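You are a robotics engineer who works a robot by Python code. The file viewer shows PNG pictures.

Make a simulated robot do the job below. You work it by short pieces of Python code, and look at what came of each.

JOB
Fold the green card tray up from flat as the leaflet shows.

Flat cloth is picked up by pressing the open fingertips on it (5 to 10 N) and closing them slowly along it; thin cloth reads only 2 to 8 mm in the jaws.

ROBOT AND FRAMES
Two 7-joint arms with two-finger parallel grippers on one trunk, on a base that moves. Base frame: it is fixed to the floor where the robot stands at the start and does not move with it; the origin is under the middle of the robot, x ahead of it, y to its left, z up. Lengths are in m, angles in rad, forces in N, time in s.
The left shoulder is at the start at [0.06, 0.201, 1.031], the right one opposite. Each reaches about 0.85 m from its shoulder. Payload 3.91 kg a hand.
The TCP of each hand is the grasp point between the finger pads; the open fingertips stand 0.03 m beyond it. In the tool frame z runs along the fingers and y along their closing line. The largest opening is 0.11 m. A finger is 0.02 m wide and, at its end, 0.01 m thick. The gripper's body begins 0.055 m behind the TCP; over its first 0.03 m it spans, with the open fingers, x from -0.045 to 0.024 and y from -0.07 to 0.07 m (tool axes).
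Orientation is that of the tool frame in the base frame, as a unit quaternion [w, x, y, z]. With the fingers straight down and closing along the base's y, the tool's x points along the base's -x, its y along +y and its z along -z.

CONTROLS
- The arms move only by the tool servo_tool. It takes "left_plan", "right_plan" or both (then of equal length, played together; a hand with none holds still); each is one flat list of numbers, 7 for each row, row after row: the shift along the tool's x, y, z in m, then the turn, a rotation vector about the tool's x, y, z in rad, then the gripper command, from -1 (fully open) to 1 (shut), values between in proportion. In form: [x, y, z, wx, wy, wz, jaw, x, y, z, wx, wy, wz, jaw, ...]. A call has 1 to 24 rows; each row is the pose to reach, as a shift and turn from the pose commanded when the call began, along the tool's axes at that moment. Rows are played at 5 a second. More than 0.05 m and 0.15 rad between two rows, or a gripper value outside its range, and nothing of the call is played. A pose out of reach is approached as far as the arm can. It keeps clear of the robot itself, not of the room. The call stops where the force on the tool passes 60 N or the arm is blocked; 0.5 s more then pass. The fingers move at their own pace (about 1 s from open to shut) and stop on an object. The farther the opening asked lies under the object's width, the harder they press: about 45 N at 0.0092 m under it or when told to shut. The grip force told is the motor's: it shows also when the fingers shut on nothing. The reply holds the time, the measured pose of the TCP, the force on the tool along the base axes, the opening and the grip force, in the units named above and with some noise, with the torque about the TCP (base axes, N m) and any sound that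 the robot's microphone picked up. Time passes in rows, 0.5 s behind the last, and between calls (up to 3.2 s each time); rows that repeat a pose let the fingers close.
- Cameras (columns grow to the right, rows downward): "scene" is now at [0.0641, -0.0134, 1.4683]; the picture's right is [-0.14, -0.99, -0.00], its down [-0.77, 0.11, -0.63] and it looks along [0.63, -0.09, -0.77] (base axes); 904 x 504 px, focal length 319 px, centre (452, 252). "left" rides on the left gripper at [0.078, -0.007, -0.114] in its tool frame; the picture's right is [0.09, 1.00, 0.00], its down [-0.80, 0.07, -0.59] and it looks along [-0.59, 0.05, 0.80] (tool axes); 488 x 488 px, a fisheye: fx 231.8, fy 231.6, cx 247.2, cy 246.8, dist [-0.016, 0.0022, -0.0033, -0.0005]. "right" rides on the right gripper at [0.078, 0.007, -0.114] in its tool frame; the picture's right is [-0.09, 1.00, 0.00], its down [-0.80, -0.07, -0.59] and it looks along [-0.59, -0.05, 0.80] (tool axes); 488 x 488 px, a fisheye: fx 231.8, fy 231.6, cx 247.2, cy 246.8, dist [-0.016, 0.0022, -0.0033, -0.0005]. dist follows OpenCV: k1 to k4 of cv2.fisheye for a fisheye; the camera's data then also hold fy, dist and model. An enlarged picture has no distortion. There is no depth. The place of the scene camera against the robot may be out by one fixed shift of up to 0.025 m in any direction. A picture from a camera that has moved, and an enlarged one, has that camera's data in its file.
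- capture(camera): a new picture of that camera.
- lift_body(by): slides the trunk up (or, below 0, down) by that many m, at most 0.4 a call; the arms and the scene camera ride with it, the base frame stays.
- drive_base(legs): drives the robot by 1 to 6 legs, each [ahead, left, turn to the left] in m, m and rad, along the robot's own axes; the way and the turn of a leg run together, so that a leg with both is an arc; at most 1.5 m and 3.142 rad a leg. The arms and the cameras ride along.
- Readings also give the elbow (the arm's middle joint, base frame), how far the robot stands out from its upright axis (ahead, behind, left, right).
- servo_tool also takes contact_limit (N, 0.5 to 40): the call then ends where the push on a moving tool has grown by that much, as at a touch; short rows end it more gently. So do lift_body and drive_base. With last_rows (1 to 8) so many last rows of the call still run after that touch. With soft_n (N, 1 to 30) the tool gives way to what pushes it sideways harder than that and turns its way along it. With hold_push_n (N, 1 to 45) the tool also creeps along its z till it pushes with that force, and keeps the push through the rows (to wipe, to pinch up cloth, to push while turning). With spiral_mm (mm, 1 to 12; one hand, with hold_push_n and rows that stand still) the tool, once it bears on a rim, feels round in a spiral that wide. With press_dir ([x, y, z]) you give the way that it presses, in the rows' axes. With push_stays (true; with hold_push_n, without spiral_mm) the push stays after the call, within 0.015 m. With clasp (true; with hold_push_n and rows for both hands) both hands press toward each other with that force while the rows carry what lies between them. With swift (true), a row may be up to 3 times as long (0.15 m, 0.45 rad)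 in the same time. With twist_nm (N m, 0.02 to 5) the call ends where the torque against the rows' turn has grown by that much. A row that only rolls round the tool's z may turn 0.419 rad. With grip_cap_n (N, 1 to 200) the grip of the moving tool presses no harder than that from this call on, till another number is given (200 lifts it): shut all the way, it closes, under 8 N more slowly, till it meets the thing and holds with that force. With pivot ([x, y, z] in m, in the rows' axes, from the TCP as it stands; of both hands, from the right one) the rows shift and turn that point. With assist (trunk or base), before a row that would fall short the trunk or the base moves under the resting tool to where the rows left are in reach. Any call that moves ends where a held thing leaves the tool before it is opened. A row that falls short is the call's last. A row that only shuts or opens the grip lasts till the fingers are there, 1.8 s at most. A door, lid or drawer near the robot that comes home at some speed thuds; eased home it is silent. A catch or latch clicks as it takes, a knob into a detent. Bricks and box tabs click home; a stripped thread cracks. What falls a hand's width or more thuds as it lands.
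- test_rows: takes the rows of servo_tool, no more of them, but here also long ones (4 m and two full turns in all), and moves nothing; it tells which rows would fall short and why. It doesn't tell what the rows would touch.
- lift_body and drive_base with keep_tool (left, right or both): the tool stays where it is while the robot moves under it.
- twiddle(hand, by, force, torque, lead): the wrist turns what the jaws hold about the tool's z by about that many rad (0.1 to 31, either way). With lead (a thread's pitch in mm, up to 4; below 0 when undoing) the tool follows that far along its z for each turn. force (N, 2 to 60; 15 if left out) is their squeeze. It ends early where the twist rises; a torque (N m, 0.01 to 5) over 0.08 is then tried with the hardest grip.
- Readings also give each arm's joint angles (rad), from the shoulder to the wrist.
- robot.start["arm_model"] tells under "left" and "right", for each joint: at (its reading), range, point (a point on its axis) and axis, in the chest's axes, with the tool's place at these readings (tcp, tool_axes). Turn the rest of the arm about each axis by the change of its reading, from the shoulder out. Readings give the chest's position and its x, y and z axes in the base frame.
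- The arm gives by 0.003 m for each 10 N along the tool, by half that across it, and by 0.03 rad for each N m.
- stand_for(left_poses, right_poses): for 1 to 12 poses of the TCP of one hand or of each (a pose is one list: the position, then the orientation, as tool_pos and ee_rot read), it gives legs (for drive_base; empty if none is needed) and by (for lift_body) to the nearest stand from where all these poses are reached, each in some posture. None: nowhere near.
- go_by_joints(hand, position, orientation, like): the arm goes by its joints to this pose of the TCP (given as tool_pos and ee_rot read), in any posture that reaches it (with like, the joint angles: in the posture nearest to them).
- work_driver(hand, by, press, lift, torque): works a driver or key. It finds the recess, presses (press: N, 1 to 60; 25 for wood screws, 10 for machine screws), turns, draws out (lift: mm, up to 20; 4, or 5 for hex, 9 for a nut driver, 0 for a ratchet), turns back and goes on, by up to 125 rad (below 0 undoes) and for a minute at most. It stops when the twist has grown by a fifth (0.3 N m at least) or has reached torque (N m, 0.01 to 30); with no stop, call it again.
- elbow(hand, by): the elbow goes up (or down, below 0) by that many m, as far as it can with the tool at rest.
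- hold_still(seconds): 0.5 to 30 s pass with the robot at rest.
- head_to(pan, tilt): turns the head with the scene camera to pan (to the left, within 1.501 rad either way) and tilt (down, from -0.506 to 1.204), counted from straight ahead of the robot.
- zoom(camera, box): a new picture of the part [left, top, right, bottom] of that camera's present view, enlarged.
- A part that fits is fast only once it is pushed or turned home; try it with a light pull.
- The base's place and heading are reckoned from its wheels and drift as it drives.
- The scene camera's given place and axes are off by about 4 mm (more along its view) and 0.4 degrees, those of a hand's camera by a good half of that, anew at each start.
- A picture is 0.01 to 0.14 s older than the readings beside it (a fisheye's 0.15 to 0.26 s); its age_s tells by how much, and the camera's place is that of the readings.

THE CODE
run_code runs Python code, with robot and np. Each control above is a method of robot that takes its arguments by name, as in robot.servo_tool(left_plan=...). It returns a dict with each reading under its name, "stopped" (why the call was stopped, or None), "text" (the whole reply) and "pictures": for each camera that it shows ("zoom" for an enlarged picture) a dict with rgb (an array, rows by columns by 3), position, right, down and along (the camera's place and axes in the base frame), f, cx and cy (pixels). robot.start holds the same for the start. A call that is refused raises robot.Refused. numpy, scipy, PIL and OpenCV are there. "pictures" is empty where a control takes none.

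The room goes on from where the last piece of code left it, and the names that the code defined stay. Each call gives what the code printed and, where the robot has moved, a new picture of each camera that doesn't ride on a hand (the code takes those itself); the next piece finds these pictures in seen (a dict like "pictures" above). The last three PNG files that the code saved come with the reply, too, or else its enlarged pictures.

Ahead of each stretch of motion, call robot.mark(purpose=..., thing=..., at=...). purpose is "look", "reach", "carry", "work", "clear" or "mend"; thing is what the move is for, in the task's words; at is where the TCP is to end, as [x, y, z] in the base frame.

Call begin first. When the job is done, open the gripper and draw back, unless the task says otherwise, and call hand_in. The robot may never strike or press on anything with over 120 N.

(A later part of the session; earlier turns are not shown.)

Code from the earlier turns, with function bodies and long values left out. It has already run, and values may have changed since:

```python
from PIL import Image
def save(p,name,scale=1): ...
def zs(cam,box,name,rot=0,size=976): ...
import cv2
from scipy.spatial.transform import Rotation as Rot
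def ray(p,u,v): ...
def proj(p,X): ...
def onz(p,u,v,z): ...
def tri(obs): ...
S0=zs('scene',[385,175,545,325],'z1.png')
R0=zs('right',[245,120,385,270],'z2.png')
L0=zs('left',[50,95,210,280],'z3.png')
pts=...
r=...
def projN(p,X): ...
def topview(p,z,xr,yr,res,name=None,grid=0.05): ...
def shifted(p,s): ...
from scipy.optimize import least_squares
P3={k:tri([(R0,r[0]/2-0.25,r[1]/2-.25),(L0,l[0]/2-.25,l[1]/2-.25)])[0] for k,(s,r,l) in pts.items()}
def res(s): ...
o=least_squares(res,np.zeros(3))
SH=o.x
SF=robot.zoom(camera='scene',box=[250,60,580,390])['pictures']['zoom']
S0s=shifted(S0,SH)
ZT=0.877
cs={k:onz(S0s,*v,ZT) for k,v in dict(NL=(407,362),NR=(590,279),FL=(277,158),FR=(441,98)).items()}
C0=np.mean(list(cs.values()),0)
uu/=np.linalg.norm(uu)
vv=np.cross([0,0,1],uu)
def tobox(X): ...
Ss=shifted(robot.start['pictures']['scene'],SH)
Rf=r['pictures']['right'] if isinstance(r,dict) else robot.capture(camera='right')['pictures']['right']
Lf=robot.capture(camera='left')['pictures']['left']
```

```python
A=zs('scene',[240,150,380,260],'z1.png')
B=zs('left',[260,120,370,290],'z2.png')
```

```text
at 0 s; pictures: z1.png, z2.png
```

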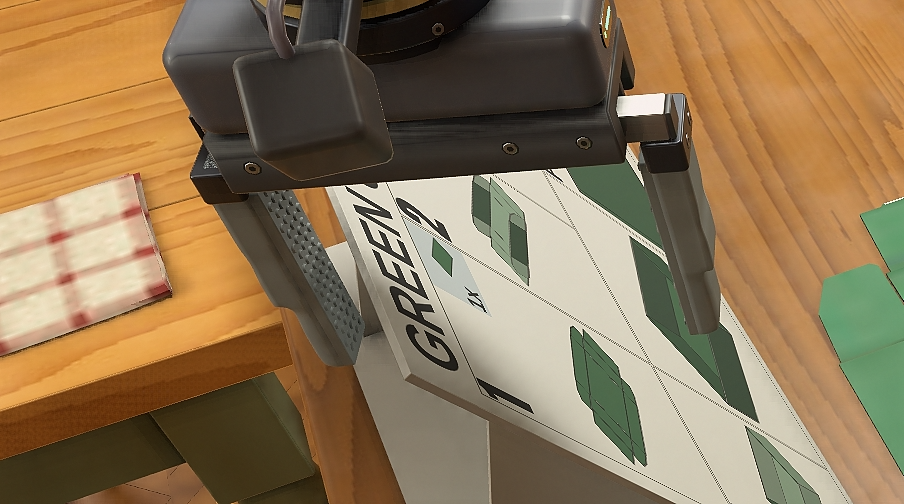

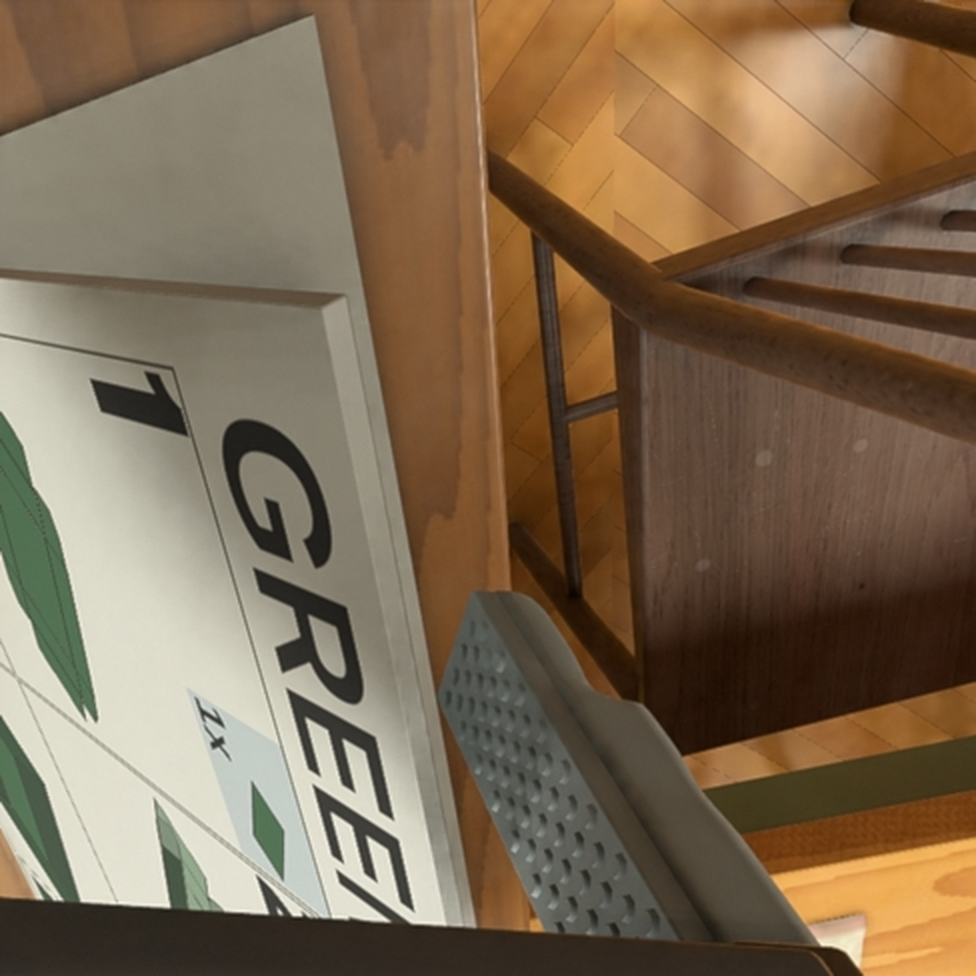

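```python
As=shifted(A,SH)
X,e=tri([(As,413,375),(B,322/2,308/2)]); print(X,e,tobox(X))
X,e=tri([(As,405,380),(B,346/2,294/2)]); print(X,e,tobox(X))
print('finger check',proj(As,[0.4265-0.01,0.1306+0.055,1.1039]),proj(As,[0.4265-0.01,0.1306-0.06,1.1039]))
AM=robot.start['arm_model']
def fk(side,q,full=False):
    m=AM[side]; R=np.eye(3); t=np.zeros(3); P=[];Ax=[]
    for i in range(7):
        a=np.array(m['axis'][i]);a/=np.linalg.norm(a);p=np.array(m['point'][i])
        P.append(R@p+t);Ax.append(R@a)
        Ri=Rot.from_rotvec(a*(q[i]-m['at'][i])).as_matrix()
        t=t+R@(p-Ri@p); R=R@Ri
    pos=R@np.array(m['tcp'])+t; Rt=R@Rot.from_matrix(np.array(m['tool_axes']).T).as_matrix()
    return (pos,Rt,np.array(P),np.array(Ax)) if full else (pos,Rt)
def ik(side,pos,Rt,q0,iters=60,w=0.15):
    rg=np.array(AM[side]['range']); mid=rg.mean(1); half=(rg[:,1]-rg[:,0])/2; q=np.array(q0,float)
    for it in range(iters):
        p,R,P,Ax=fk(side,q,True)
        e=np.r_[pos-p,0.3*Rot.from_matrix(Rt@R.T).as_rotvec()]
        J=np.vstack([np.cross(Ax,p-P).T,0.3*Ax.T])
        Ji=J.T@np.linalg.inv(J@J.T+1e-4*np.eye(6))
        g=-w*((q-mid)/half)**5 if it<iters-8 else np.zeros(7)
        dq=Ji@e+(np.eye(7)-Ji@J)@g
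        dq*=min(1,0.3/max(np.abs(dq).max(),1e-9)); q=np.clip(q+dq,rg[:,0],rg[:,1])
    p,R,P,Ax=fk(side,q,True)
    return q,np.linalg.norm(pos-p),Rot.from_matrix(Rt@R.T).magnitude(),P[3]
def Rz(a): return Rot.from_rotvec([0,0,a]).as_matrix()
def Raxis(ax,a): return Rot.from_rotvec(np.array(ax,float)/np.linalg.norm(ax)*a).as_matrix()
def frame(x=None,y=None,z=None):
    z=np.array(z,float);z/=np.linalg.norm(z)
    if x is not None:
        x=np.array(x,float);x=x-z*(x@z);x/=np.linalg.norm(x);y=np.cross(z,x)
    else:
        y=np.array(y,float);y=y-z*(y@z);y/=np.linalg.norm(y);x=np.cross(y,z)
    return np.stack([x,y,z],1)
def about(pose,pt,ax,a):
    Q=Raxis(ax,a); return (pt+Q@(pose[0]-pt),Q@pose[1])
def interp(p0,p1,n):
    rv=Rot.from_matrix(p1[1]@p0[1].T).as_rotvec()
    return [(p0[0]+(p1[0]-p0[0])*s,Rot.from_rotvec(rv*s).as_matrix()@p0[1]) for s in np.linspace(0,1,n+1)[1:]]
Z=np.array([0,0,1.])
def simpath(side,poses,q0,stand,zc=1.0314,show=4,label=''):
    q=np.array(q0);rg=np.array(AM[side]['range']);Q=Rz(stand[2]).T;o=np.array([stand[0],stand[1],zc]);worst=9;err=0
    for i,(p,R) in enumerate(poses):
        q,ep,er,el=ik(side,Q@(p-o),Q@R,q,iters=25)
        mg=np.minimum(q-rg[:,0],rg[:,1]-q); 
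        if mg.min()<worst: worst=mg.min();wj=(i,mg.argmin()+1)
        err=max(err,ep,er*0.3)
    print(label,side,'margin %.2f'%worst,wj,'err %.4f'%err,'q end',np.round(q,2),'elbow',np.round(el,2))
    return q
def bx(u,v,z=0): return C0+u*uu+v*vv+z*Z
for stand,zc in (((0.28,-0.67,np.radians(65)),1.0314),((0.28,-0.67,np.radians(65)),1.13)):
  print(stand,zc)
  def ride(p): return (np.array([stand[0],stand[1],zc-1.0314])+Rz(stand[2])@p,Rz(stand[2])@np.diag([-1,1,-1.]))
  for sg in (1,-1):
    g=(bx(-0.177,0.101),frame(x=sg*vv,z=uu)); st=ride(np.array(robot.start['left_tool_pos']))
    q=simpath('left',interp(st,g,12),AM['left']['at'],stand,zc,label='L approach %d'%sg)
    q=simpath('left',[about(g,bx(0,0.073),uu,a) for a in np.linspace(0,2.3,12)],q,stand,zc,label='  fold')
  for sg in (1,-1):
    g=(bx(0,-0.135),frame(x=sg*uu,z=vv)); st=ride(np.array(robot.start['right_tool_pos']))
    q=simpath('right',interp(st,g,12),AM['right']['at'],stand,zc,label='R approach %d'%sg)
    q=simpath('right',[about(g,bx(0,-0.073),uu,-a) for a in np.linspace(0,2.3,12)],q,stand,zc,label='  fold')
```

```text
[0.373  0.1476 1.1425] [0.0003260502280629199, 0.0003260502280628132] [-0.0909  0.3001  0.2655]
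[0.3717 0.1497 1.1421] [0.0004472468705417128, 0.0004472468705417559] [-0.0914  0.3025  0.2651]
finger check [360.1819 370.9396] [703.3661 337.0648]
(0.28, -0.67, np.float64(1.1344640137963142)) 1.0314
L approach 1 left margin 0.06 (7, np.int64(5)) err 0.0000 q end [ 1.06  1.3   0.92  1.72 -1.91 -0.48 -1.37] elbow [ 0.22  0.5  -0.01]
  fold left margin 0.00 (7, np.int64(7)) err 0.0361 q end [-0.55  1.76 -1.4   1.9  -0.1  -2.01 -2.81] elbow [ 0.34  0.02 -0.  ]
L approach -1 left margin 0.64 (0, np.int64(6)) err 0.0000 q end [ 0.83  1.1   0.56  1.72  1.55  0.79 -1.47] elbow [0.26 0.46 0.07]
  fold left margin 0.08 (7, np.int64(7)) err 0.0000 q end [ 1.26  1.67  1.32  1.9  -0.7   0.09 -2.05] elbow [ 0.16  0.49 -0.14]
R approach 1 right margin 0.08 (8, np.int64(5)) err 0.0000 q end [ 1.22  1.73  1.25  1.92 -2.09  0.   -1.56] elbow [ 0.17 -0.48 -0.16]
  fold right margin 0.00 (10, np.int64(4)) err 0.1988 q end [-0.41  1.96  0.09  0.03 -0.9   2.01 -2.5 ] elbow [ 0.35 -0.04 -0.08]
R approach -1 right margin 0.43 (0, np.int64(6)) err 0.0000 q end [ 0.76  1.13  0.55  1.92  1.84  0.81 -1.82] elbow [ 0.28 -0.45  0.06]
  fold right margin 0.00 (10, np.int64(4)) err 0.2852 q end [-0.61  2.    0.56  0.03  1.72 -2.01 -2.71] elbow [ 0.31  0.01 -0.07]
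(0.28, -0.67, np.float64(1.1344640137963142)) 1.13
L approach 1 left margin 0.00 (7, np.int64(5)) err 0.0123 q end [ 0.98  1.45  0.69  1.53 -1.92 -0.69 -1.45] elbow [ 0.25  0.48 -0.06]
  fold left margin 0.00 (7, np.int64(7)) err 0.0206 q end [-0.47  2.04 -1.36  1.73  0.16 -2.01 -2.81] elbow [ 0.33  0.02 -0.1 ]
L approach -1 left margin 0.64 (11, np.int64(2)) err 0.0000 q end [ 0.95  1.42  0.64  1.53  1.29  0.73 -1.47] elbow [ 0.25  0.47 -0.05]
  fold left margin 0.09 (11, np.int64(2)) err 0.0000 q end [ 1.35  1.97  1.3   1.73 -0.7   0.28 -2.35] elbow [ 0.13  0.44 -0.23]
R approach 1 right margin 0.00 (7, np.int64(5)) err 0.0032 q end [ 1.12  1.67  0.9   1.72 -1.92 -0.39 -1.73] elbow [ 0.2  -0.47 -0.13]
  fold right margin 0.00 (10, np.int64(4)) err 0.1833 q end [-0.33  2.06 -0.01  0.03 -0.77  2.01 -2.43] elbow [ 0.34 -0.06 -0.11]
R approach -1 right margin 0.45 (0, np.int64(6)) err 0.0000 q end [ 0.91  1.46  0.62  1.72  1.57  0.71 -1.84] elbow [ 0.27 -0.46 -0.06]
  fold right margin 0.00 (10, np.int64(4)) err 0.3111 q end [-0.65  2.06  0.62  0.03  1.68 -2.01 -2.74] elbow [ 0.3   0.02 -0.09]
at 0 s; pictures: none, as the robot has not moved
```

```python
def unit(a): a=np.array(a,float); return a/np.linalg.norm(a,axis=-1,keepdims=True)
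def wrap(a): return (a+np.pi)%(2*np.pi)-np.pi
GEO={}
for s in ('left','right'):
    p,R,P,Ax=fk(s,np.zeros(7),True)
    GEO[s]=dict(S=P[1],E=P[3],W=P[5],Ax=Ax,R0=R,p0=p,rg=np.array(AM[s]['range']))
    print(s,np.round(Ax,2),P[1],P[3],P[5],p)
def zyz(R,a1,a2,a3):
    # R = Rot(a1,q1)Rot(a2,q2)Rot(a3,q3), a3=+-a1
    s=np.sign(a1@a3); B=frame(y=a2,z=a1); M=B.T@R@B
    b=np.arccos(np.clip(M[...,2,2],-1,1)); a=np.arctan2(M[...,1,2],M[...,0,2]); c=np.arctan2(M[...,2,1],-M[...,2,0])
    return [np.stack([a,b,s*c],-1),np.stack([wrap(a+np.pi),-b,s*wrap(c+np.pi)],-1)]
SW=np.radians(np.arange(-30,181,3.))
def allik(side,pos,Rt):
    g=GEO[side];S=g['S'];l1=np.linalg.norm(g['E']-S);l2=np.linalg.norm(g['W']-g['E']);Ax=g['Ax']
    W=pos-Rt[:,2]*0.205;d=np.linalg.norm(W-S)
    if d>l1+l2-1e-3: return None
    n=(W-S)/d; up=unit(Z-n*n[2]); out=np.cross(up,n)*(1 if side=='left' else -1)
    a=(l1*l1-l2*l2+d*d)/(2*d);h=np.sqrt(l1*l1-a*a)
    E=S+a*n+h*(np.cos(SW)[:,None]*up+np.sin(SW)[:,None]*out)
    ua=unit(E-S);fa=unit(W-E);ax=unit(np.cross(ua,fa));q4=np.arccos((ua*fa).sum(1))
    u0=unit(g['E']-S);a4=unit(Ax[3]-u0*(Ax[3]@u0))
    R3=np.stack([ua,ax,np.cross(ua,ax)],-1)@np.stack([u0,a4,np.cross(u0,a4)],-1).T
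    R4=R3@Rot.from_rotvec(a4*q4[0]).as_matrix()
    Rw=R4.transpose(0,2,1)@(Rt@g['R0'].T)
    o=[]
    for qa in zyz(R3,Ax[0],Ax[1],Ax[2])[:1]:
        for qb in zyz(Rw,Ax[4],Ax[5],Ax[6]):
            o.append(np.c_[qa,q4,qb])
    return np.concatenate(o),np.concatenate([E,E])
p,R=fk('left',AM['left']['at']); q,E=allik('left',p,R); i=np.abs(q-AM['left']['at']).max(1).argmin(); print(q[i],AM['left']['at'],np.degrees(SW[i%len(SW)]))
p,R=fk('right',AM['right']['at']); q,E=allik('right',p,R); i=np.abs(q-AM['right']['at']).max(1).argmin(); print(q[i],AM['right']['at'],np.degrees(SW[i%len(SW)]))
def best(side,poses,stand,zc,q0=None,step=0.45):
    Q=Rz(stand[2]).T;o=np.array([stand[0],stand[1],zc]);rg=GEO[side]['rg'];prev=None;hist=[]
    for p,R in poses:
        r_=allik(side,Q@(p-o),Q@R)
        if r_ is None: return -9,None,None
        q,E=r_; mg=np.minimum(q-rg[:,0],rg[:,1]-q).min(1)
        mg=np.where((np.abs(E[:,1])<0.2)&(E[:,2]<0.2),-1,mg)
        if prev is None:
            val=mg if q0 is None else np.where(np.abs(q-q0).max(1)<step+0.1,mg,-5); bk=None
        else:
            D=np.abs(q[:,None]-prev[0][None]).max(2); V=np.where(D<step,prev[1][None]-1e-3*D,-5); bk=V.argmax(1); val=np.minimum(V.max(1),mg)
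        prev=(q,val);hist.append((q,bk))
    i=prev[1].argmax();m=prev[1][i];qs=[];sw=[]
    for q,bk in hist[::-1]:
        qs.append(q[i]);sw.append(np.degrees(SW[i%len(SW)]))
        if bk is not None:i=bk[i]
    return m,np.array(qs[::-1]),np.round(sw[::-1])
for hd in (45,55,65,80):
 for dist in (0.55,):
  for zc in (1.03,1.13):
    h=np.radians(hd); stand=(0.525-dist*np.cos(h),-0.15-dist*np.sin(h),h); s='hd %d zc %.2f '%(hd,zc)
    for sg in (1,-1):
        g=(bx(-0.177,0.101),frame(x=sg*vv,z=uu))
        m,qs,sw=best('left',[about(g,bx(0,0.073),uu,a) for a in np.linspace(0,2.3,16)],stand,zc); s+=' Lear%+d %.2f'%(sg,m)
    for sg in (1,-1):
      for ang in (-30,0,30,50):
        a=np.radians(ang); g=(bx(0,-0.135),frame(y=sg*Z,z=vv*np.cos(a)+uu*np.sin(a)))
        m,qs,sw=best('right',[about(g,bx(0,-0.073),uu,-a) for a in np.linspace(0,2.3,16)],stand,zc); s+=' R%+d/%d %.2f'%(sg,ang,m)
    print(s)
```

```text
left [[-0.    0.34  0.94]
 [ 0.    0.94 -0.34]
 [ 0.   -0.34 -0.94]
 [ 0.    0.94 -0.34]
 [ 0.   -0.34 -0.94]
 [ 0.    0.94 -0.34]
 [ 0.   -0.34 -0.94]] [0.0587 0.2017 0.0002] [0.0582 0.3177 0.3177] [0.0579 0.4247 0.6108] [0.0577 0.4951 0.8033]
right [[ 0.    0.34 -0.94]
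 [-0.    0.94  0.34]
 [-0.   -0.34  0.94]
 [-0.    0.94  0.34]
 [-0.   -0.34  0.94]
 [-0.    0.94  0.34]
 [-0.   -0.34  0.94]] [ 0.0587 -0.2011  0.0004] [ 0.0583 -0.3169  0.3179] [ 0.0579 -0.4238  0.611 ] [ 0.0576 -0.494   0.8036]
[-0.4324  0.2898  0.0114  1.4691 -0.3184  1.5392  0.4787] [-0.46949, 0.2899, -0.03683, 1.46887, -0.30631, 1.53589, 0.46775] 24.000000000000004
[ 1.3284  0.1808  1.7713  1.4835 -0.5093  1.826   0.3634] [0.15708, -0.01815, 0.37559, 1.48336, -0.34104, 1.74149, 0.17279] 48.00000000000001
hd 45 zc 1.03  Lear+1 0.34 Lear-1 0.34 R+1/-30 -9.00 R+1/0 -9.00 R+1/30 -1.00 R+1/50 -1.00 R-1/-30 -9.00 R-1/0 -9.00 R-1/30 -1.00 R-1/50 -1.00
hd 45 zc 1.13  Lear+1 0.55 Lear-1 0.55 R+1/-30 -9.00 R+1/0 -9.00 R+1/30 -1.00 R+1/50 -1.00 R-1/-30 -9.00 R-1/0 -9.00 R-1/30 -1.00 R-1/50 -1.00
hd 55 zc 1.03  Lear+1 0.48 Lear-1 0.48 R+1/-30 -9.00 R+1/0 -9.00 R+1/30 -1.00 R+1/50 -1.00 R-1/-30 -9.00 R-1/0 -9.00 R-1/30 -1.00 R-1/50 -1.00
hd 55 zc 1.13  Lear+1 0.68 Lear-1 0.68 R+1/-30 -9.00 R+1/0 -9.00 R+1/30 -1.00 R+1/50 -1.00 R-1/-30 -9.00 R-1/0 -9.00 R-1/30 -1.00 R-1/50 -1.00
hd 65 zc 1.03  Lear+1 0.67 Lear-1 0.67 R+1/-30 -9.00 R+1/0 -9.00 R+1/30 -1.00 R+1/50 -1.00 R-1/-30 -9.00 R-1/0 -9.00 R-1/30 -1.00 R-1/50 -1.00
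hd 65 zc 1.13  Lear+1 0.80 Lear-1 0.80 R+1/-30 -9.00 R+1/0 -9.00 R+1/30 -1.00 R+1/50 -1.00 R-1/-30 -9.00 R-1/0 -9.00 R-1/30 -1.00 R-1/50 -1.00
hd 80 zc 1.03  Lear+1 0.92 Lear-1 0.92 R+1/-30 -9.00 R+1/0 -9.00 R+1/30 -1.00 R+1/50 -1.00 R-1/-30 -9.00 R-1/0 -9.00 R-1/30 -1.00 R-1/50 -1.00
hd 80 zc 1.13  Lear+1 0.72 Lear-1 0.72 R+1/-30 -9.00 R+1/0 -9.00 R+1/30 -5.00 R+1/50 -1.00 R-1/-30 -9.00 R-1/0 -9.00 R-1/30 -5.00 R-1/50 -1.00
at 0 s; pictures: none, as the robot has not moved
```

```python
be=np.radians(45); aa=uu*np.cos(be)-vv*np.sin(be); bb=np.cross(Z,aa); D0=bx(-0.055,-0.035)
def dx(a,b,z=0): return D0+a*aa+b*bb+z*Z
def arcs(g,pt,ax,a1,n=14,a0=0): return [about(g,pt,ax,a) for a in np.linspace(a0,a1,n)]
for hd,dist,zc in [(65,0.48,1.11),(65,0.52,1.11),(65,0.52,1.03),(65,0.56,1.11),(65,0.52,0.95),(70,0.52,1.11)]:
    h=np.radians(hd); stand=(D0[0]-dist*np.cos(h),D0[1]-dist*np.sin(h),h); print('hd',hd,dist,zc,np.round(stand,3))
    def rep(lbl,side,ps):
        m,qs,sw=best(side,ps,stand,zc); print('   %-12s %.2f'%(lbl,m), '' if qs is None else (np.round(qs[0],1),np.round(qs[-1],1),sw[0],sw[-1]))
    g=(bx(-0.177,0.101),frame(x=-vv,z=uu)); rep('wallL','left',arcs(g,bx(0,.073),uu,2.3))
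    g=(dx(-0.177,-0.101),frame(x=bb,z=aa)); rep('wallR','left',arcs(g,dx(0,-.073),aa,-2.3))
    for sg in (1,-1):
        g=(dx(-0.135,0.073,0.06),frame(x=sg*aa,z=-Z)); rep('earfar%d'%sg,'left',arcs(g,dx(-.106,.073),Z,2.2))
        g=(dx(-0.135,-0.073,0.06),frame(x=sg*aa,z=-Z)); rep('earnear%d'%sg,'left',arcs(g,dx(-.106,-.073),Z,-2.2))
    for sg in (1,-1):
        g=(dx(-0.21,0),frame(x=sg*bb,z=aa)); rep('end%d'%sg,'left',arcs(g,dx(-.106,0),bb,1.6))
```

```text
hd 65 0.48 1.11 [ 0.319 -0.59   1.134]
   wallL        0.62 (array([ 0.9,  1.2,  0.4,  1.9, -1.6, -1. ,  1.4]), array([ 0.5,  1.1, -0.1,  2. , -1.3, -1.4, -1. ]), np.float64(42.0), np.float64(18.0))
   wallR        0.56 (array([ 0.7,  1.1, -0. ,  1.7, -2.3, -1.4, -1.3]), array([ 0.7,  1.1,  0.1,  1.6, -2.3, -1.4,  1.1]), np.float64(18.0), np.float64(24.0))
   earfar1      0.75 (array([ 0.3,  1. ,  0.8,  1.4,  2.1, -1.3, -0.8]), array([ 0.2,  1. ,  0.7,  1.5,  2.1, -1.2,  1.5]), np.float64(57.0), np.float64(54.0))
   earnear1     0.67 (array([-0.9,  0.9, -1. ,  2. ,  0.6,  0.7,  1.3]), array([-0.3,  0.7, -0. ,  1.9, -0.5,  0.7,  0.1]), np.float64(-21.0), np.float64(18.0))
   earfar-1     1.10 (array([-0.4,  0.9, -0.4,  1.4,  0. ,  0.9, -1.4]), array([-0.5,  1. , -0.5,  1.5,  0.1,  0.9,  0.8]), np.float64(0.0), np.float64(-3.0))
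   earnear-1    0.53 (array([ 0.1,  0.7,  0.4,  2. ,  2.3, -0.8,  2.5]), array([ 0.5,  1.2,  1.2,  1.9,  1.8, -1.4,  0.6]), np.float64(33.0), np.float64(78.0))
   end1         0.31 (array([ 0.7,  1.3,  0.1,  1.3, -2.4, -1.5, -1. ]), array([-1. ,  1. , -1.1,  1.7, -2.5, -1. , -0.2]), np.float64(27.0), np.float64(-30.0))
   end-1        0.65 (array([ 1. ,  1.4,  0.7,  1.3,  0.3,  1.4, -0.7]), array([-0.1,  0.7,  0.2,  1.7, -0.6,  1. ,  0.7]), np.float64(60.0), np.float64(27.0))
hd 65 0.52 1.11 [ 0.302 -0.626  1.134]
   wallL        0.73 (array([ 0.7,  1.2,  0.2,  1.7, -1.4, -1.1,  1.5]), array([ 0.8,  1.2,  0.3,  1.9, -1.4, -1. , -1. ]), np.float64(30.0), np.float64(42.0))
   wallR        0.55 (array([ 0.6,  1.2,  0. ,  1.6, -2.3, -1.4, -1.2]), array([ 0.6,  1.2,  0.1,  1.4, -2.3, -1.4,  1.2]), np.float64(21.0), np.float64(27.0))
   earfar1      0.72 (array([ 0.2,  1.1,  0.7,  1.2,  2.1, -1.3, -0.9]), array([ 0.1,  1.1,  0.7,  1.3,  2.1, -1.3,  1.4]), np.float64(54.0), np.float64(54.0))
   earnear1     0.81 (array([-0.8,  0.9, -0.9,  1.8,  0.5,  0.8,  1.3]), array([-0.3,  0.8, -0. ,  1.7, -0.4,  0.8, -0. ]), np.float64(-21.0), np.float64(18.0))
   earfar-1     0.98 (array([-0.2,  1. , -0.2,  1.2, -0.2,  1. , -1.3]), array([-0.5,  1.1, -0.6,  1.3,  0.2,  1. ,  0.7]), np.float64(12.0), np.float64(-9.0))
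   earnear-1    0.56 (array([ 0.1,  0.7,  0.4,  1.8,  2.3, -0.9,  2.4]), array([ 0.4,  1.2,  1.1,  1.7,  1.8, -1.4,  0.5]), np.float64(36.0), np.float64(75.0))
   end1         0.29 (array([ 0.7,  1.3,  0.2,  1.1, -2.4, -1.5, -0.9]), array([-0.9,  1.1, -1. ,  1.5, -2.6, -1.1, -0.2]), np.float64(33.0), np.float64(-30.0))
   end-1        0.59 (array([ 0.9,  1.5,  0.7,  1.1,  0.3,  1.4, -0.6]), array([-0. ,  0.8,  0.4,  1.5, -0.7,  1.1,  0.7]), np.float64(63.0), np.float64(36.0))
hd 65 0.52 1.03 [ 0.302 -0.626  1.134]
   wallL        0.59 (array([ 0.9,  1.1,  0.6,  1.9, -1.6, -0.8,  1.6]), array([ 0.6,  0.9,  0.2,  2.1, -1.3, -1.1, -0.9]), np.float64(48.0), np.float64(30.0))
   wallR        0.56 (array([ 0.6,  1. ,  0.1,  1.7, -2.3, -1.4, -1.1]), array([ 0.6,  1. ,  0.2,  1.6, -2.3, -1.4,  1.4]), np.float64(24.0), np.float64(30.0))
   earfar1      0.60 (array([ 0.1,  1. ,  0.7,  1.1,  2.3, -1.4, -1. ]), array([ 0.1,  1. ,  0.7,  1.2,  2.3, -1.4,  1.3]), np.float64(51.0), np.float64(51.0))
   earnear1     0.87 (array([-1.1,  0.9, -1.2,  1.8,  0.6,  1. ,  1.3]), array([-0.4,  0.6, -0.1,  1.7, -0.3,  1. , -0.1]), np.float64(-30.0), np.float64(15.0))
   earfar-1     0.82 (array([-0.4,  0.9, -0.4,  1.1,  0. ,  1.2, -1.4]), array([-0.7,  1. , -0.8,  1.2,  0.3,  1.2,  0.6]), np.float64(0.0), np.float64(-18.0))
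   earnear-1    0.56 (array([ 0.3,  0.7,  0.8,  1.8,  2.3, -1.2,  2.4]), array([ 0.3,  0.9,  1.1,  1.7,  2. , -1.4,  0.4]), np.float64(48.0), np.float64(66.0))
   end1         0.27 (array([ 1.1,  1.8,  1.6,  1.2,  2.6, -1.4,  0. ]), array([ 0.3,  1.1,  1.3,  1.4,  1.9, -1.7,  1. ]), np.float64(117.0), np.float64(81.0))
   end-1        0.67 (array([ 1. ,  1.4,  1. ,  1.2,  0.1,  1.3, -0.4]), array([-0. ,  0.7,  0.5,  1.4, -0.7,  1.3,  0.7]), np.float64(75.0), np.float64(39.0))
hd 65 0.56 1.11 [ 0.286 -0.662  1.134]
   wallL        0.84 (array([ 0.6,  1.2,  0.1,  1.6, -1.4, -1.2,  1.6]), array([ 0.6,  1.2,  0.2,  1.8, -1.3, -1.1, -0.8]), np.float64(27.0), np.float64(30.0))
   wallR        0.53 (array([ 0.6,  1.2,  0.1,  1.4, -2.3, -1.4, -1.1]), array([ 0.6,  1.2,  0.2,  1.3, -2.3, -1.5,  1.4]), np.float64(27.0), np.float64(30.0))
   earfar1      0.67 (array([ 0.1,  1.2,  0.6,  0.9,  2.2, -1.3, -1. ]), array([ 0.1,  1.2,  0.7,  1. ,  2.2, -1.3,  1.3]), np.float64(54.0), np.float64(54.0))
   earnear1     0.97 (array([-0.8,  1. , -1. ,  1.7,  0.6,  0.9,  1.3]), array([-0.3,  0.9, -0.1,  1.5, -0.3,  0.9, -0.1]), np.float64(-24.0), np.float64(15.0))
   earfar-1     0.86 (array([-0.2,  1.1, -0.1,  0.9, -0.3,  1.1, -1.3]), array([-0.2,  1.1,  0. ,  1. , -0.4,  1.1,  1. ]), np.float64(15.0), np.float64(21.0))
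   earnear-1    0.62 (array([ 0.2,  0.8,  0.5,  1.7,  2.2, -1. ,  2.4]), array([ 0.3,  1.1,  1. ,  1.5,  1.9, -1.4,  0.4]), np.float64(42.0), np.float64(69.0))
   end1         0.27 (array([ 0.6,  1.4,  0.3,  0.9, -2.4, -1.6, -0.7]), array([-0.8,  1.1, -1. ,  1.3, -2.6, -1.1, -0.1]), np.float64(36.0), np.float64(-30.0))
   end-1        0.51 (array([ 0.8,  1.5,  0.8,  0.9,  0.2,  1.5, -0.5]), array([ 0. ,  0.9,  0.4,  1.3, -0.8,  1.2,  0.7]), np.float64(69.0), np.float64(39.0))
hd 65 0.52 0.95 [ 0.302 -0.626  1.134]
   wallL        0.51 (array([ 1. ,  0.9,  0.8,  2. , -1.6, -0.6,  1.7]), array([ 1.3,  1.5,  1.4,  2.1, -2.3,  0.1, -0.2]), np.float64(54.0), np.float64(99.0))
   wallR        0.56 (array([ 0.7,  0.8,  0.2,  1.8, -2.3, -1.4, -1. ]), array([ 0.7,  0.8,  0.4,  1.6, -2.3, -1.4,  1.5]), np.float64(27.0), np.float64(33.0))
   earfar1      0.46 (array([ 0. ,  0.9,  0.6,  1. ,  2.4, -1.5, -1.1]), array([-0. ,  0.9,  0.6,  1.1,  2.4, -1.5,  1.3]), np.float64(48.0), np.float64(48.0))
   earnear1     0.82 (array([-0.9,  0.5, -0.8,  1.7,  0. ,  1.1,  1.7]), array([-0.8,  0.6, -0.5,  1.5, -0.1,  1.2, -0.3]), np.float64(0.0), np.float64(3.0))
   earfar-1     0.61 (array([-0.5,  0.9, -0.5,  1. ,  0. ,  1.4, -1.4]), array([-0.7,  1. , -0.9,  1.1,  0.3,  1.4,  0.7]), np.float64(0.0), np.float64(-21.0))
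   earnear-1    0.54 (array([ 0.4,  0.6,  1. ,  1.7,  2.3, -1.4,  2.4]), array([ 0.2,  0.7,  0.9,  1.5,  2.3, -1.5,  0.3]), np.float64(54.0), np.float64(54.0))
   end1         0.31 (array([ 1.1,  1.7,  1.8,  1.3,  2.5, -1.4,  0.3]), array([ 0.1,  0.8,  1. ,  1.2,  2.2, -1.7,  0.8]), np.float64(126.0), np.float64(60.0))
   end-1        0.62 (array([ 1.1,  1.3,  1.3,  1.3, -0. ,  1.3, -0.1]), array([-0.7,  0.7, -0.6,  1.2,  0. ,  1.4,  0.2]), np.float64(87.0), np.float64(-3.0))
hd 70 0.52 1.11 [ 0.344 -0.643  1.222]
   wallL        0.82 (array([ 0.7,  1.2,  0.2,  1.6, -1.6, -1.1,  1.7]), array([ 0.6,  1.1,  0.2,  1.8, -1.5, -1.1, -0.8]), np.float64(30.0), np.float64(30.0))
   wallR        0.46 (array([ 0.6,  1.2,  0.1,  1.4, -2.4, -1.5, -1.1]), array([ 0.6,  1.2,  0.2,  1.3, -2.4, -1.5,  1.4]), np.float64(24.0), np.float64(30.0))
   earfar1      0.71 (array([ 0.2,  1.1,  0.7,  1.1,  2.1, -1.3, -1. ]), array([ 0.1,  1.1,  0.7,  1.2,  2.1, -1.3,  1.3]), np.float64(54.0), np.float64(54.0))
   earnear1     0.86 (array([-0.8,  1. , -0.9,  1.8,  0.5,  0.8,  1.2]), array([-0.3,  0.8, -0. ,  1.7, -0.4,  0.8, -0.1]), np.float64(-21.0), np.float64(18.0))
   earfar-1     0.94 (array([-0.2,  1. , -0.1,  1.1, -0.3,  1.1, -1.4]), array([-0.5,  1.1, -0.6,  1.2,  0.2,  1. ,  0.7]), np.float64(15.0), np.float64(-9.0))
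   earnear-1    0.65 (array([ 0.2,  0.8,  0.6,  1.8,  2.2, -1. ,  2.4]), array([ 0.4,  1.1,  1. ,  1.7,  1.9, -1.3,  0.4]), np.float64(42.0), np.float64(69.0))
   end1         0.29 (array([ 0.6,  1.4,  0.3,  0.9, -2.5, -1.7, -0.8]), array([-0.8,  1.1, -1. ,  1.4, -2.6, -1.1, -0.3]), np.float64(36.0), np.float64(-30.0))
   end-1        0.45 (array([ 0.9,  1.6,  1. ,  0.9,  0. ,  1.6, -0.5]), array([ 0.2,  1. ,  0.8,  1.4, -1. ,  1.3,  0.8]), np.float64(78.0), np.float64(54.0))
at 0 s; pictures: none, as the robot has not moved
```

```python
def show(r,keys=('t','stopped')):
    print(r['text'])
th=np.radians(65.2); tgt=D0[:2]-0.53*np.array([np.cos(th),np.sin(th)])
V=np.array([[np.sin(th),-(1-np.cos(th))],[1-np.cos(th),np.sin(th)]])/th
leg=np.linalg.solve(V,tgt-np.array([0.0022,0.004])); print(tgt,leg)
robot.mark(purpose='reach',thing='green card tray',at=[0.4265,0.1306,1.214])
r=robot.lift_body(by=0.08); print(r['left_tool_pos'],r['stopped'],r['left_contact_force'])
if r['stopped'] is None and r['left_tool_pos'][2]>1.2:
    robot.mark(purpose='reach',thing='green card tray',at=[0.358,-0.193,1.214])
    r=robot.drive_base(legs=[[float(leg[0]),float(leg[1]),float(th-0.001)]]); show(r)
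last=r
```

```text
[ 0.2999 -0.6357] [-0.0991 -0.7385]
[0.428, 0.1307, 1.2129] None [0.0, -1.6, 0.9]
t: 5.7
left_tool_pos: [0.3542, -0.2102, 1.214]
left_ee_rot: [-0.001, -0.56, 0.829, 0.0]
left_contact_force: [0.3, 0.2, 0.3]
left_wrist_torque: [-0.01, -0.05, 0.02]
left_width: 0.1101
left_finger_force: 0.1
left_joint angles: [-0.471, 0.291, -0.04, 1.466, -0.305, 1.538, 0.466]
left_elbow: [0.1209, -0.4213, 1.43]
right_tool_pos: [0.6953, -0.422, 1.2787]
right_ee_rot: [0.0, -0.559, 0.829, 0.0]
right_contact_force: [0.3, -0.6, 0.8]
right_wrist_torque: [0.01, 0.04, 0.0]
right_width: 0.1101
right_finger_force: 0.1
right_joint angles: [0.204, -0.017, 0.422, 1.482, -0.34, 1.744, 0.171]
right_elbow: [0.6309, -0.7225, 1.4282]
trunk travel left (down, up): [-0.555, 0.035]
robot x, y, heading: [0.3167, -0.6547, 1.187]
stands out: [0.477, 0.287, 0.344, 0.383]
chest position: [0.3177, -0.6543, 1.111]
chest axes: [[0.3725, 0.928, -0.0015], [-0.928, 0.3725, -0.0001], [0.0004, 0.0014, 1.0]]
head pan, tilt: [-0.14, 0.883]
cut short: leg 1
at 6 s; pictures: scene
```

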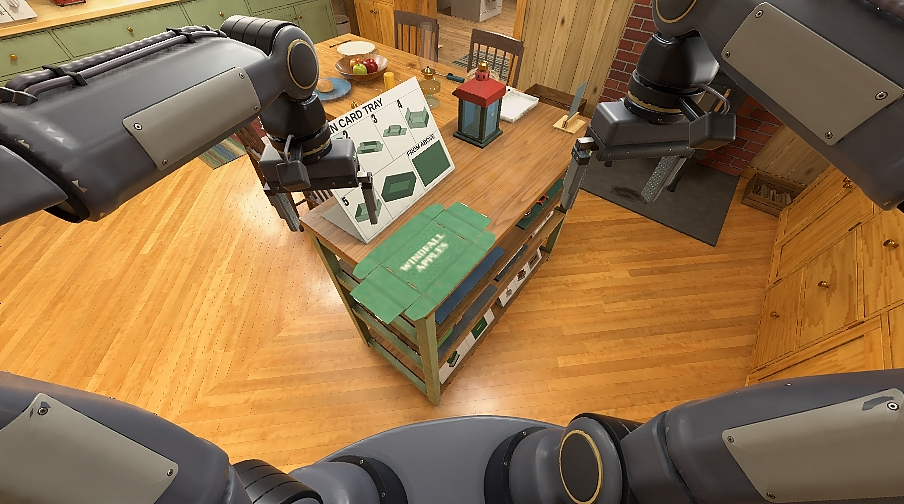

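```python
HD=last['robot x, y, heading'][2]; SH1=Rz(HD)@SH
S1=zs('scene',[340,190,510,335],'z1.png')
Lf=robot.capture(camera='left')['pictures']['left']; Rf=robot.capture(camera='right')['pictures']['right']
def boxaround(p,pts3,m=6):
    uv=np.array([proj(p,X) for X in pts3]); W,H=(904,504) if p['rgb'].shape[1]==904 else (488,488)
    return [int(max(0,uv[:,0].min()-m)),int(max(0,uv[:,1].min()-m)),int(min(W,uv[:,0].max()+m)),int(min(H,uv[:,1].max()+m))]
ol=[bx(su*0.22,sv*0.07) for su in (1,-1) for sv in (1,-1)]+[bx(su*0.175,sv*0.124) for su in (1,-1) for sv in (1,-1)]
print(boxaround(Lf,ol),boxaround(Rf,ol))
L1=zs('left',boxaround(Lf,ol),'z2.png'); R1=zs('right',boxaround(Rf,ol),'z3.png')
print(L1['f'],R1['f'])
```

```text
[93, 115, 276, 285] [261, 143, 416, 285]
454.6 518.9
at 6 s; pictures: z1.png, z2.png, z3.png
```

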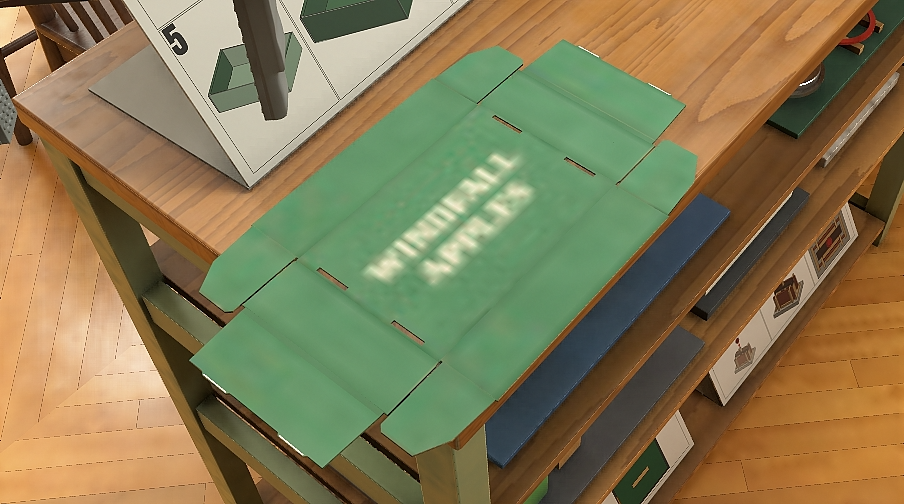

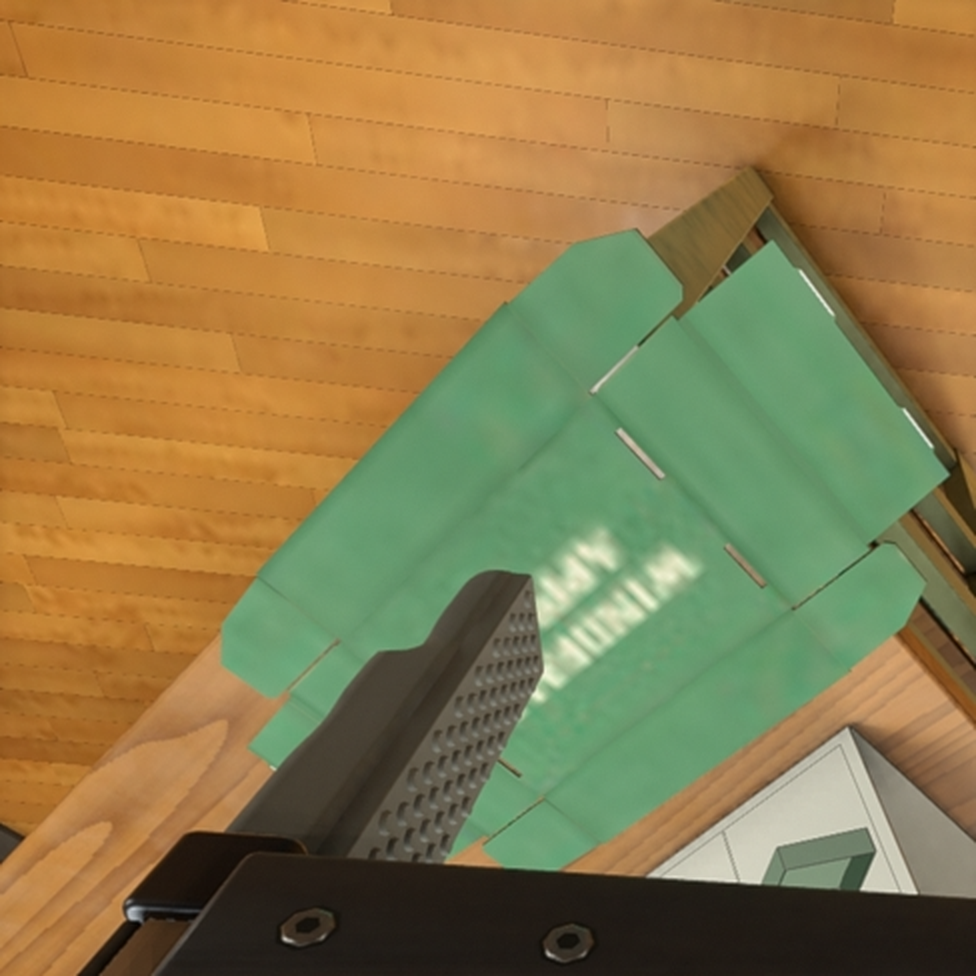

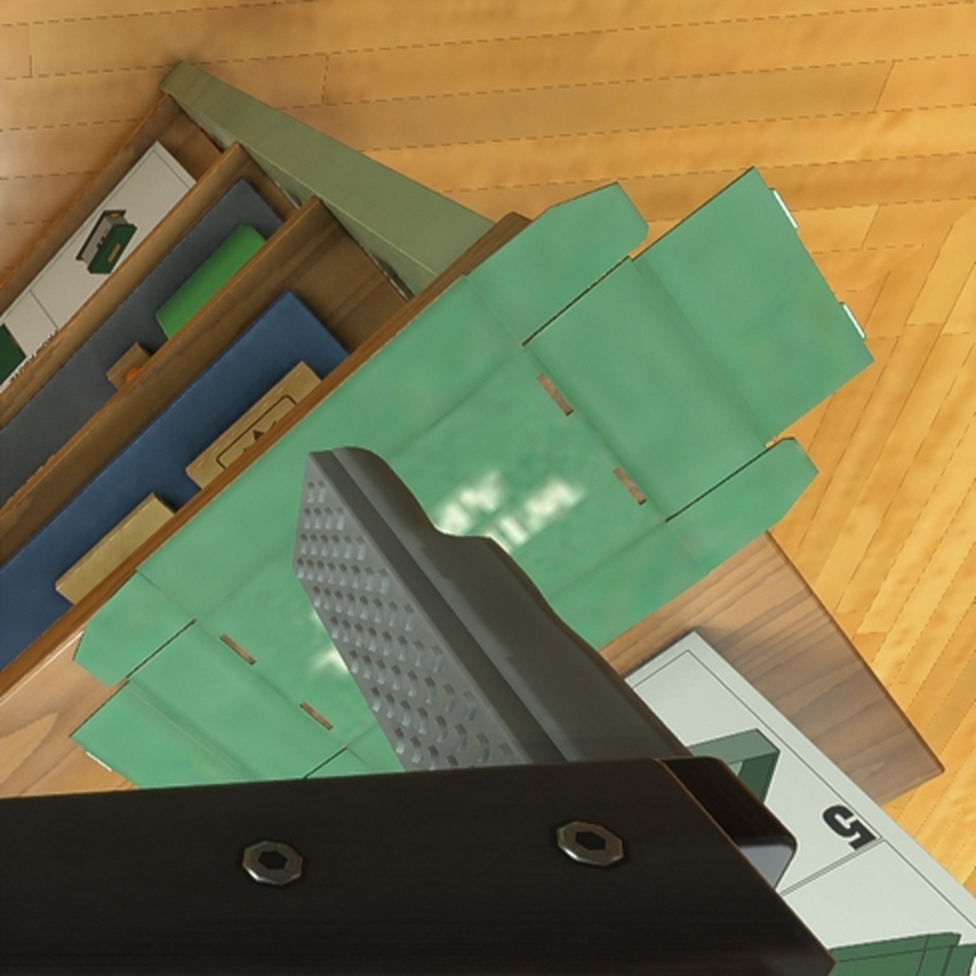

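```python
def h2(a): return (a[0]/2-.25,a[1]/2-.25)
S1s=shifted(S1,SH1)
obs={'NL':((297,259),(793,609),(666,521)),'NR':((441,362),(591,394),(523,345)),'FL':((479,103),(545,799),(348,747)),'FR':((617,184),(340,641),(195,620)),
 'flapNL':((190,360),(951,473),(874,357)),'flapNR':((322,466),(772,240),(752,167)),'flapFR':((687,104),(248,746),(70,736)),'earNL':((199,290),(925,581),(818,470)),'earNR':((409,456),(638,229),(616,182)),'leaf':((249,188),(850,727),(694,632))}
PP={}
for k,(s,l,r_) in obs.items():
    X,e=tri([(L1,*h2(l)),(R1,*h2(r_))]); X3,e3=tri([(S1s,*s),(L1,*h2(l)),(R1,*h2(r_))]); PP[k]=X3
    print(k,X,np.round(e[0],4),X3,np.round(e3,4),onz(S1s,*s,X3[2]))
C1=np.mean([PP[k] for k in ('NL','NR','FL','FR')],0); u1=PP['FL']+PP['FR']-PP['NL']-PP['NR']; u1[2]=0; u1=unit(u1); v1=np.cross(Z,u1)
print(C1,np.degrees(np.arctan2(u1[1],u1[0])))
def tb(X): d=X-C1; return np.array([d@u1,d@v1,d[2]])
for k in PP: print(k,tb(PP[k]))
for nm,p,px in (('near edge',S1s,(218,256)),('far corner',S1s,(14,103)),('right edge',S1s,(697,178)),('right edge',S1s,(873,0)),('near edge L',L1,h2((897,634))),('right L',L1,h2((222,636))),('near R',R1,h2((768,532))),('cornerR',R1,h2((943,770))),('rightR',R1,h2((0,688)))):
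    print(nm,tb(onz(p,*px,C1[2]-0.002)))
```

```text
NL [ 0.4233 -0.0782  0.8789] 0.0026 [ 0.4284 -0.0835  0.8812] [0.0106 0.0078 0.0042] [ 0.4365 -0.0915  0.8812]
NR [ 0.4781 -0.2123  0.8779] 0.003 [ 0.483  -0.2161  0.877 ] [0.011  0.0072 0.0059] [ 0.491  -0.2241  0.877 ]
FL [0.6165 0.0024 0.8779] 0.0026 [ 0.622  -0.0035  0.8799] [0.0135 0.0089 0.0059] [ 0.6327 -0.0119  0.8799]
FR [ 0.673  -0.1321  0.8761] 0.0027 [ 0.6787 -0.1359  0.8752] [0.0124 0.0073 0.0068] [ 0.6881 -0.144   0.8752]
flapNL [ 0.3236 -0.1262  0.8771] 0.0034 [ 0.3299 -0.1317  0.882 ] [0.0096 0.0081 0.0041] [ 0.3382 -0.138   0.882 ]
flapNR [ 0.3747 -0.2477  0.877 ] 0.0033 [ 0.3795 -0.251   0.878 ] [0.0096 0.0069 0.0051] [ 0.3872 -0.2572  0.878 ]
flapFR [ 0.7716 -0.085   0.875 ] 0.002 [ 0.778  -0.0887  0.8742] [0.0133 0.0071 0.0074] [ 0.7888 -0.0964  0.8742]
earNL [ 0.3502 -0.0745  0.8803] 0.003 [ 0.3557 -0.0801  0.8851] [0.0086 0.0074 0.0035] [ 0.3632 -0.0856  0.8851]
earNR [ 0.4287 -0.2682  0.8755] 0.0033 [ 0.4331 -0.2713  0.875 ] [0.0095 0.0065 0.0055] [ 0.4404 -0.2777  0.875 ]
leaf [0.4157 0.0037 0.8819] 0.0022 [ 0.421  -0.0035  0.8862] [0.0104 0.0081 0.0032] [ 0.4293 -0.0111  0.8862]
[ 0.553  -0.1098  0.8783] 22.360182741642824
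NL [-0.1053  0.0717  0.0028]
NR [-0.1052 -0.0717 -0.0013]
FL [0.1042 0.072  0.0016]
FR [ 0.1063 -0.072  -0.0031]
flapNL [-0.2146  0.0646  0.0037]
flapNR [-0.2142 -0.0646 -0.0004]
flapFR [ 0.2162 -0.0661 -0.0041]
earNL [-0.1712  0.1025  0.0068]
earNR [-0.1723 -0.1038 -0.0033]
leaf [-0.0816  0.1485  0.0078]
near edge [-0.1335  0.114  -0.002 ]
far corner [-0.1293  0.3761 -0.002 ]
right edge [ 0.1558 -0.1307 -0.002 ]
right edge [ 0.4418 -0.1405 -0.002 ]
near edge L [-0.1396  0.1298 -0.002 ]
right L [ 0.1533 -0.1082 -0.002 ]
near R [-0.1432  0.1275 -0.002 ]
cornerR [-0.1401  0.3877 -0.002 ]
rightR [ 0.2105 -0.1221 -0.002 ]
at 6 s; pictures: none, as the robot has not moved
```

```python
def qR(q): return Rot.from_quat([q[1],q[2],q[3],q[0]]).as_matrix()
def corr(p,dp_world,dp_cam,dr):
    q=dict(p); M=np.stack([unit(p['right']),unit(p['down']),unit(p['along'])],1)
    q['position']=np.array(p['position'])+dp_world+M@dp_cam; M=M@Rot.from_rotvec(dr).as_matrix()
    q['right'],q['down'],q['along']=M.T; return q
model={'NL':(-1,1,0),'NR':(-1,-1,0),'FL':(1,1,0),'FR':(1,-1,0),'flapNL':(-1,1,1),'flapNR':(-1,-1,1),'flapFR':(1,-1,1),'flapFL':(1,1,1),'earNL':(-1,1,2),'earNR':(-1,-1,2)}
o0={'NL':pts['baseNL'],'NR':pts['baseNR'],'flapNL':pts['flapNL'],'flapNR':pts['flapNR'],'earNL':pts['earNLtip'],'earNR':pts['earNRtip'],'FL':((277,158),None,(867,840)),'FR':((441,98),None,None),'flapFL':((231,73),None,None),'flapFR':((374,27),None,None)}
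def unpack(x): return dict(sw=x[0:3],sc=x[3:6],sr=x[6:9],lc=x[9:12],lr=x[12:15],rc=x[15:18],rr=x[18:21],p0=x[21:24],p1=x[24:27],z=x[27],dims=x[28:34].reshape(3,2))
def resid(x):
    P=unpack(x); o=[]; z3=np.zeros(3)
    for (S,Lc,Rc,ob,pp,order) in ((S0,L0,R0,o0,P['p0'],'srl'),(S1,L1,R1,obs,P['p1'],'slr')):
        cam={'s':corr(S,P['sw'],P['sc'],P['sr']),'l':corr(Lc,z3,P['lc'],P['lr']),'r':corr(Rc,z3,P['rc'],P['rr'])}
        for k,v in ob.items():
            if k not in model: continue
            su,sv,j=model[k]; X=np.array([pp[0],pp[1],P['z']])+Rz(pp[2])@np.array([su*P['dims'][j,0],sv*P['dims'][j,1],0])
            for c,px in zip(order,v):
                if px is None: continue
                o+=list((proj(cam[c],X)-(np.array(px) if c=='s' else np.array(h2(px))))/(1.5 if c=='s' else 1.0))
    return np.r_[o,P['sw']/0.015,P['sc']/0.003,P['sr']/0.005,P['lc']/0.0017,P['lr']/0.003,P['rc']/0.0017,P['rr']/0.003]
x0=np.r_[SH,np.zeros(18),0.562,-0.103,0.352,0.55,-0.105,0.39,0.877,0.106,0.073,0.216,0.066,0.173,0.106]
sol=least_squares(resid,x0,x_scale=0.003); CAL=unpack(sol.x); print(np.sqrt(np.mean(sol.fun**2)))
sd=unpack(np.sqrt(np.diag(np.linalg.inv(sol.jac.T@sol.jac))))
for k in CAL: print(k,CAL[k],sd[k])
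def cal(p,name):
    z3=np.zeros(3)
    return corr(p,CAL['sw'],CAL['sc'],CAL['sr']) if name=='scene' else corr(p,z3,CAL[name[0]+'c'],CAL[name[0]+'r'])
C1=np.array([*CAL['p1'][:2],CAL['z']]); u1=Rz(CAL['p1'][2])[:,0]; v1=np.cross(Z,u1)
S1c,L1c,R1c=cal(S1,'scene'),cal(L1,'left'),cal(R1,'right')
for nm,p,px in (('near edge',S1c,(218,256)),('far corner',S1c,(14,103)),('right edge',S1c,(697,178)),('right edge',S1c,(873,0)),('near edge L',L1c,h2((897,634))),('right L',L1c,h2((222,636))),('near R',R1c,h2((768,532))),('cornerR',R1c,h2((943,770))),('rightR',R1c,h2((0,688))),('leaf',S1c,(249,188))):
    print(nm,tb(onz(p,*px,C1[2]-0.002)))
```

```text
0.553986125061784
sw [-0.0155 -0.0036 -0.0027] [0.0007 0.0008 0.0042]
sc [ 0.0014  0.0008 -0.0005] [0.0021 0.0024 0.0026]
sr [-0.0009 -0.0009 -0.0072] [0.003  0.0027 0.0025]
lc [ 0.0002 -0.0008 -0.0019] [0.0015 0.0014 0.0014]
lr [ 0.0019 -0.0026  0.0008] [0.0024 0.0022 0.0021]
rc [0.0006 0.0011 0.002 ] [0.0016 0.0014 0.0013]
rr [-0.0022 -0.0005  0.0029] [0.0022 0.002  0.002 ]
p0 [ 0.5595 -0.1025  0.3588] [0.0021 0.0014 0.0025]
p1 [ 0.5487 -0.1065  0.3855] [0.0015 0.0023 0.0024]
z 0.8797865668725877 0.0026483962163757237
dims [[0.1047 0.0725]
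 [0.2136 0.0657]
 [0.1708 0.1055]] [[0.0006 0.0004]
 [0.0011 0.0004]
 [0.0009 0.0006]]
near edge [-0.1396  0.1216 -0.002 ]
far corner [-0.1386  0.3809 -0.002 ]
right edge [ 0.1515 -0.1178 -0.002 ]
right edge [ 0.4369 -0.1242 -0.002 ]
near edge L [-0.1385  0.1215 -0.002 ]
right L [ 0.155  -0.1154 -0.002 ]
near R [-0.1378  0.1242 -0.002 ]
cornerR [-0.1353  0.3848 -0.002 ]
rightR [ 0.2154 -0.1242 -0.002 ]
leaf [-0.0791  0.1543 -0.002 ]
at 6 s; pictures: none, as the robot has not moved
```

```python
def pose(side,r=None):
    r=r or last; return (np.array(r[side+'_tool_pos']),qR(r[side+'_ee_rot']))
def jaw(w): return float(np.clip(1-2*w/0.11,-1,1))
def rows(p0,ps,ws):
    if np.isscalar(ws): ws=[ws]*len(ps)
    o=[]
    for (p,R),w in zip(ps,ws):
        o+=list(p0[1].T@(p-p0[0]))+list(Rot.from_matrix(p0[1].T@R).as_rotvec())+[jaw(w)]
    return [float(x) for x in o]
def steps(p0,ps):
    P=[p0]+list(ps)
    return (max(np.linalg.norm(a[0]-b[0]) for a,b in zip(P,P[1:])),max(Rot.from_matrix(a[1].T@b[1]).magnitude() for a,b in zip(P,P[1:])))
def ease(n,ramp=0.2):
    t=(np.arange(n)+0.5)/n; v=np.minimum(1,np.minimum(t,1-t)/ramp*0.75+0.25); return np.cumsum(v)/v.sum()
def bez(P,s):
    P=[np.array(p,float) for p in P]
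    while len(P)>1: P=[a+(b-a)*s for a,b in zip(P,P[1:])]
    return P[0]
def resample(f,n=None,ds=0.042,dr=0.135,ramp=0.15,N=200):
    ss=np.linspace(0,1,N); P=[f(s) for s in ss]
    d=np.array([max(np.linalg.norm(a[0]-b[0])/ds,Rot.from_matrix(a[1].T@b[1]).magnitude()/dr)+1e-9 for a,b in zip(P,P[1:])]); L=np.r_[0,np.cumsum(d)]
    if n is None:
        n=1
        while np.diff(np.r_[0,ease(n,ramp)]).max()*L[-1]>1.05: n+=1
    S=np.interp(ease(n,ramp)*L[-1],L,ss); return [f(s) for s in S],S
def slerp(R0,R1,s): return Rot.from_rotvec(Rot.from_matrix(R1@R0.T).as_rotvec()*s).as_matrix()@R0
def chest(r=None):
    r=r or last; return np.array(r['chest position']),Rot.from_matrix(np.array(r['chest axes']).T).as_matrix()
def fkw(side,q):
    o,Q=chest(); p,R=fk(side,q); return o+Q@p,Q@R
def iks(side,ps,sw,branch=0):
    o,Q=chest(); q,E=allik(side,Q.T@(ps[0]-o),Q.T@ps[1]); i=np.abs(np.degrees(SW)-sw).argmin(); c=[q[i],q[i+len(SW)]]
    return [x for x in c if (x[5]>0)==(branch==0)][0]
def b1(u,v,z=0): return C1+u*u1+v*v1+z*Z
print(fkw('left',last['left_joint angles'])[0],pose('left')[0])
G1=(b1(-0.174,0.0725+0.028,-0.001),frame(x=v1,z=u1)); PRE=(G1[0]-0.042*u1,G1[1])
for sw in (20,40,60,80): print(sw,iks('left',PRE,sw),iks('left',about(G1,b1(0,0.0725),u1,2.3),sw))
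p0=pose('left'); print(Rot.from_matrix(p0[1].T@PRE[1]).as_rotvec(),Rot.from_matrix(p0[1].T@PRE[1]).magnitude())
qa=np.array(last['left_joint angles']); qb=iks('left',PRE,45)
for s in np.linspace(0,1,6):
    p,R=fkw('left',qa+(qb-qa)*s); print(tb(p),Rot.from_matrix(p0[1].T@R).as_rotvec())
```

```text
[ 0.3536 -0.2123  1.215 ] [ 0.3542 -0.2102  1.214 ]
20 [0.6536 1.151  0.0286 1.7233 1.6485 1.2641 1.5953] [ 0.4837  1.1268 -0.0026  1.8621  1.844   1.2794 -0.8254]
40 [0.897  1.193  0.34   1.7233 1.452  1.0167 1.6008] [ 0.7454  1.1637  0.3079  1.8621  1.6924  1.0229 -0.8814]
60 [1.1417 1.3222 0.6688 1.7233 1.1622 0.738  1.6982] [ 1.0114  1.292   0.6339  1.8621  1.4941  0.7181 -0.8904]
80 [1.327  1.5153 0.95   1.7233 0.6911 0.505  1.9957] [ 1.2162  1.4885  0.9069  1.8621  1.1783  0.4209 -0.7594]
[-0.717  -1.7733  1.7701] 2.606142646485011
[-0.2205 -0.0246  0.3352] [ 0.0018 -0.001  -0.0013]
[-0.1949 -0.0382  0.2405] [ 0.272   0.346  -0.4145]
[-0.1762 -0.0402  0.171 ] [ 0.5225  0.74   -0.932 ]
[-0.1643 -0.0146  0.1191] [ 0.7399  1.195  -1.5073]
[-0.1731  0.0396  0.0663] [ 0.9127  1.7523 -2.0723]
[-0.216   0.1005 -0.0011] [-0.7171 -1.7735  1.7699]
at 6 s; pictures: none, as the robot has not moved
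```

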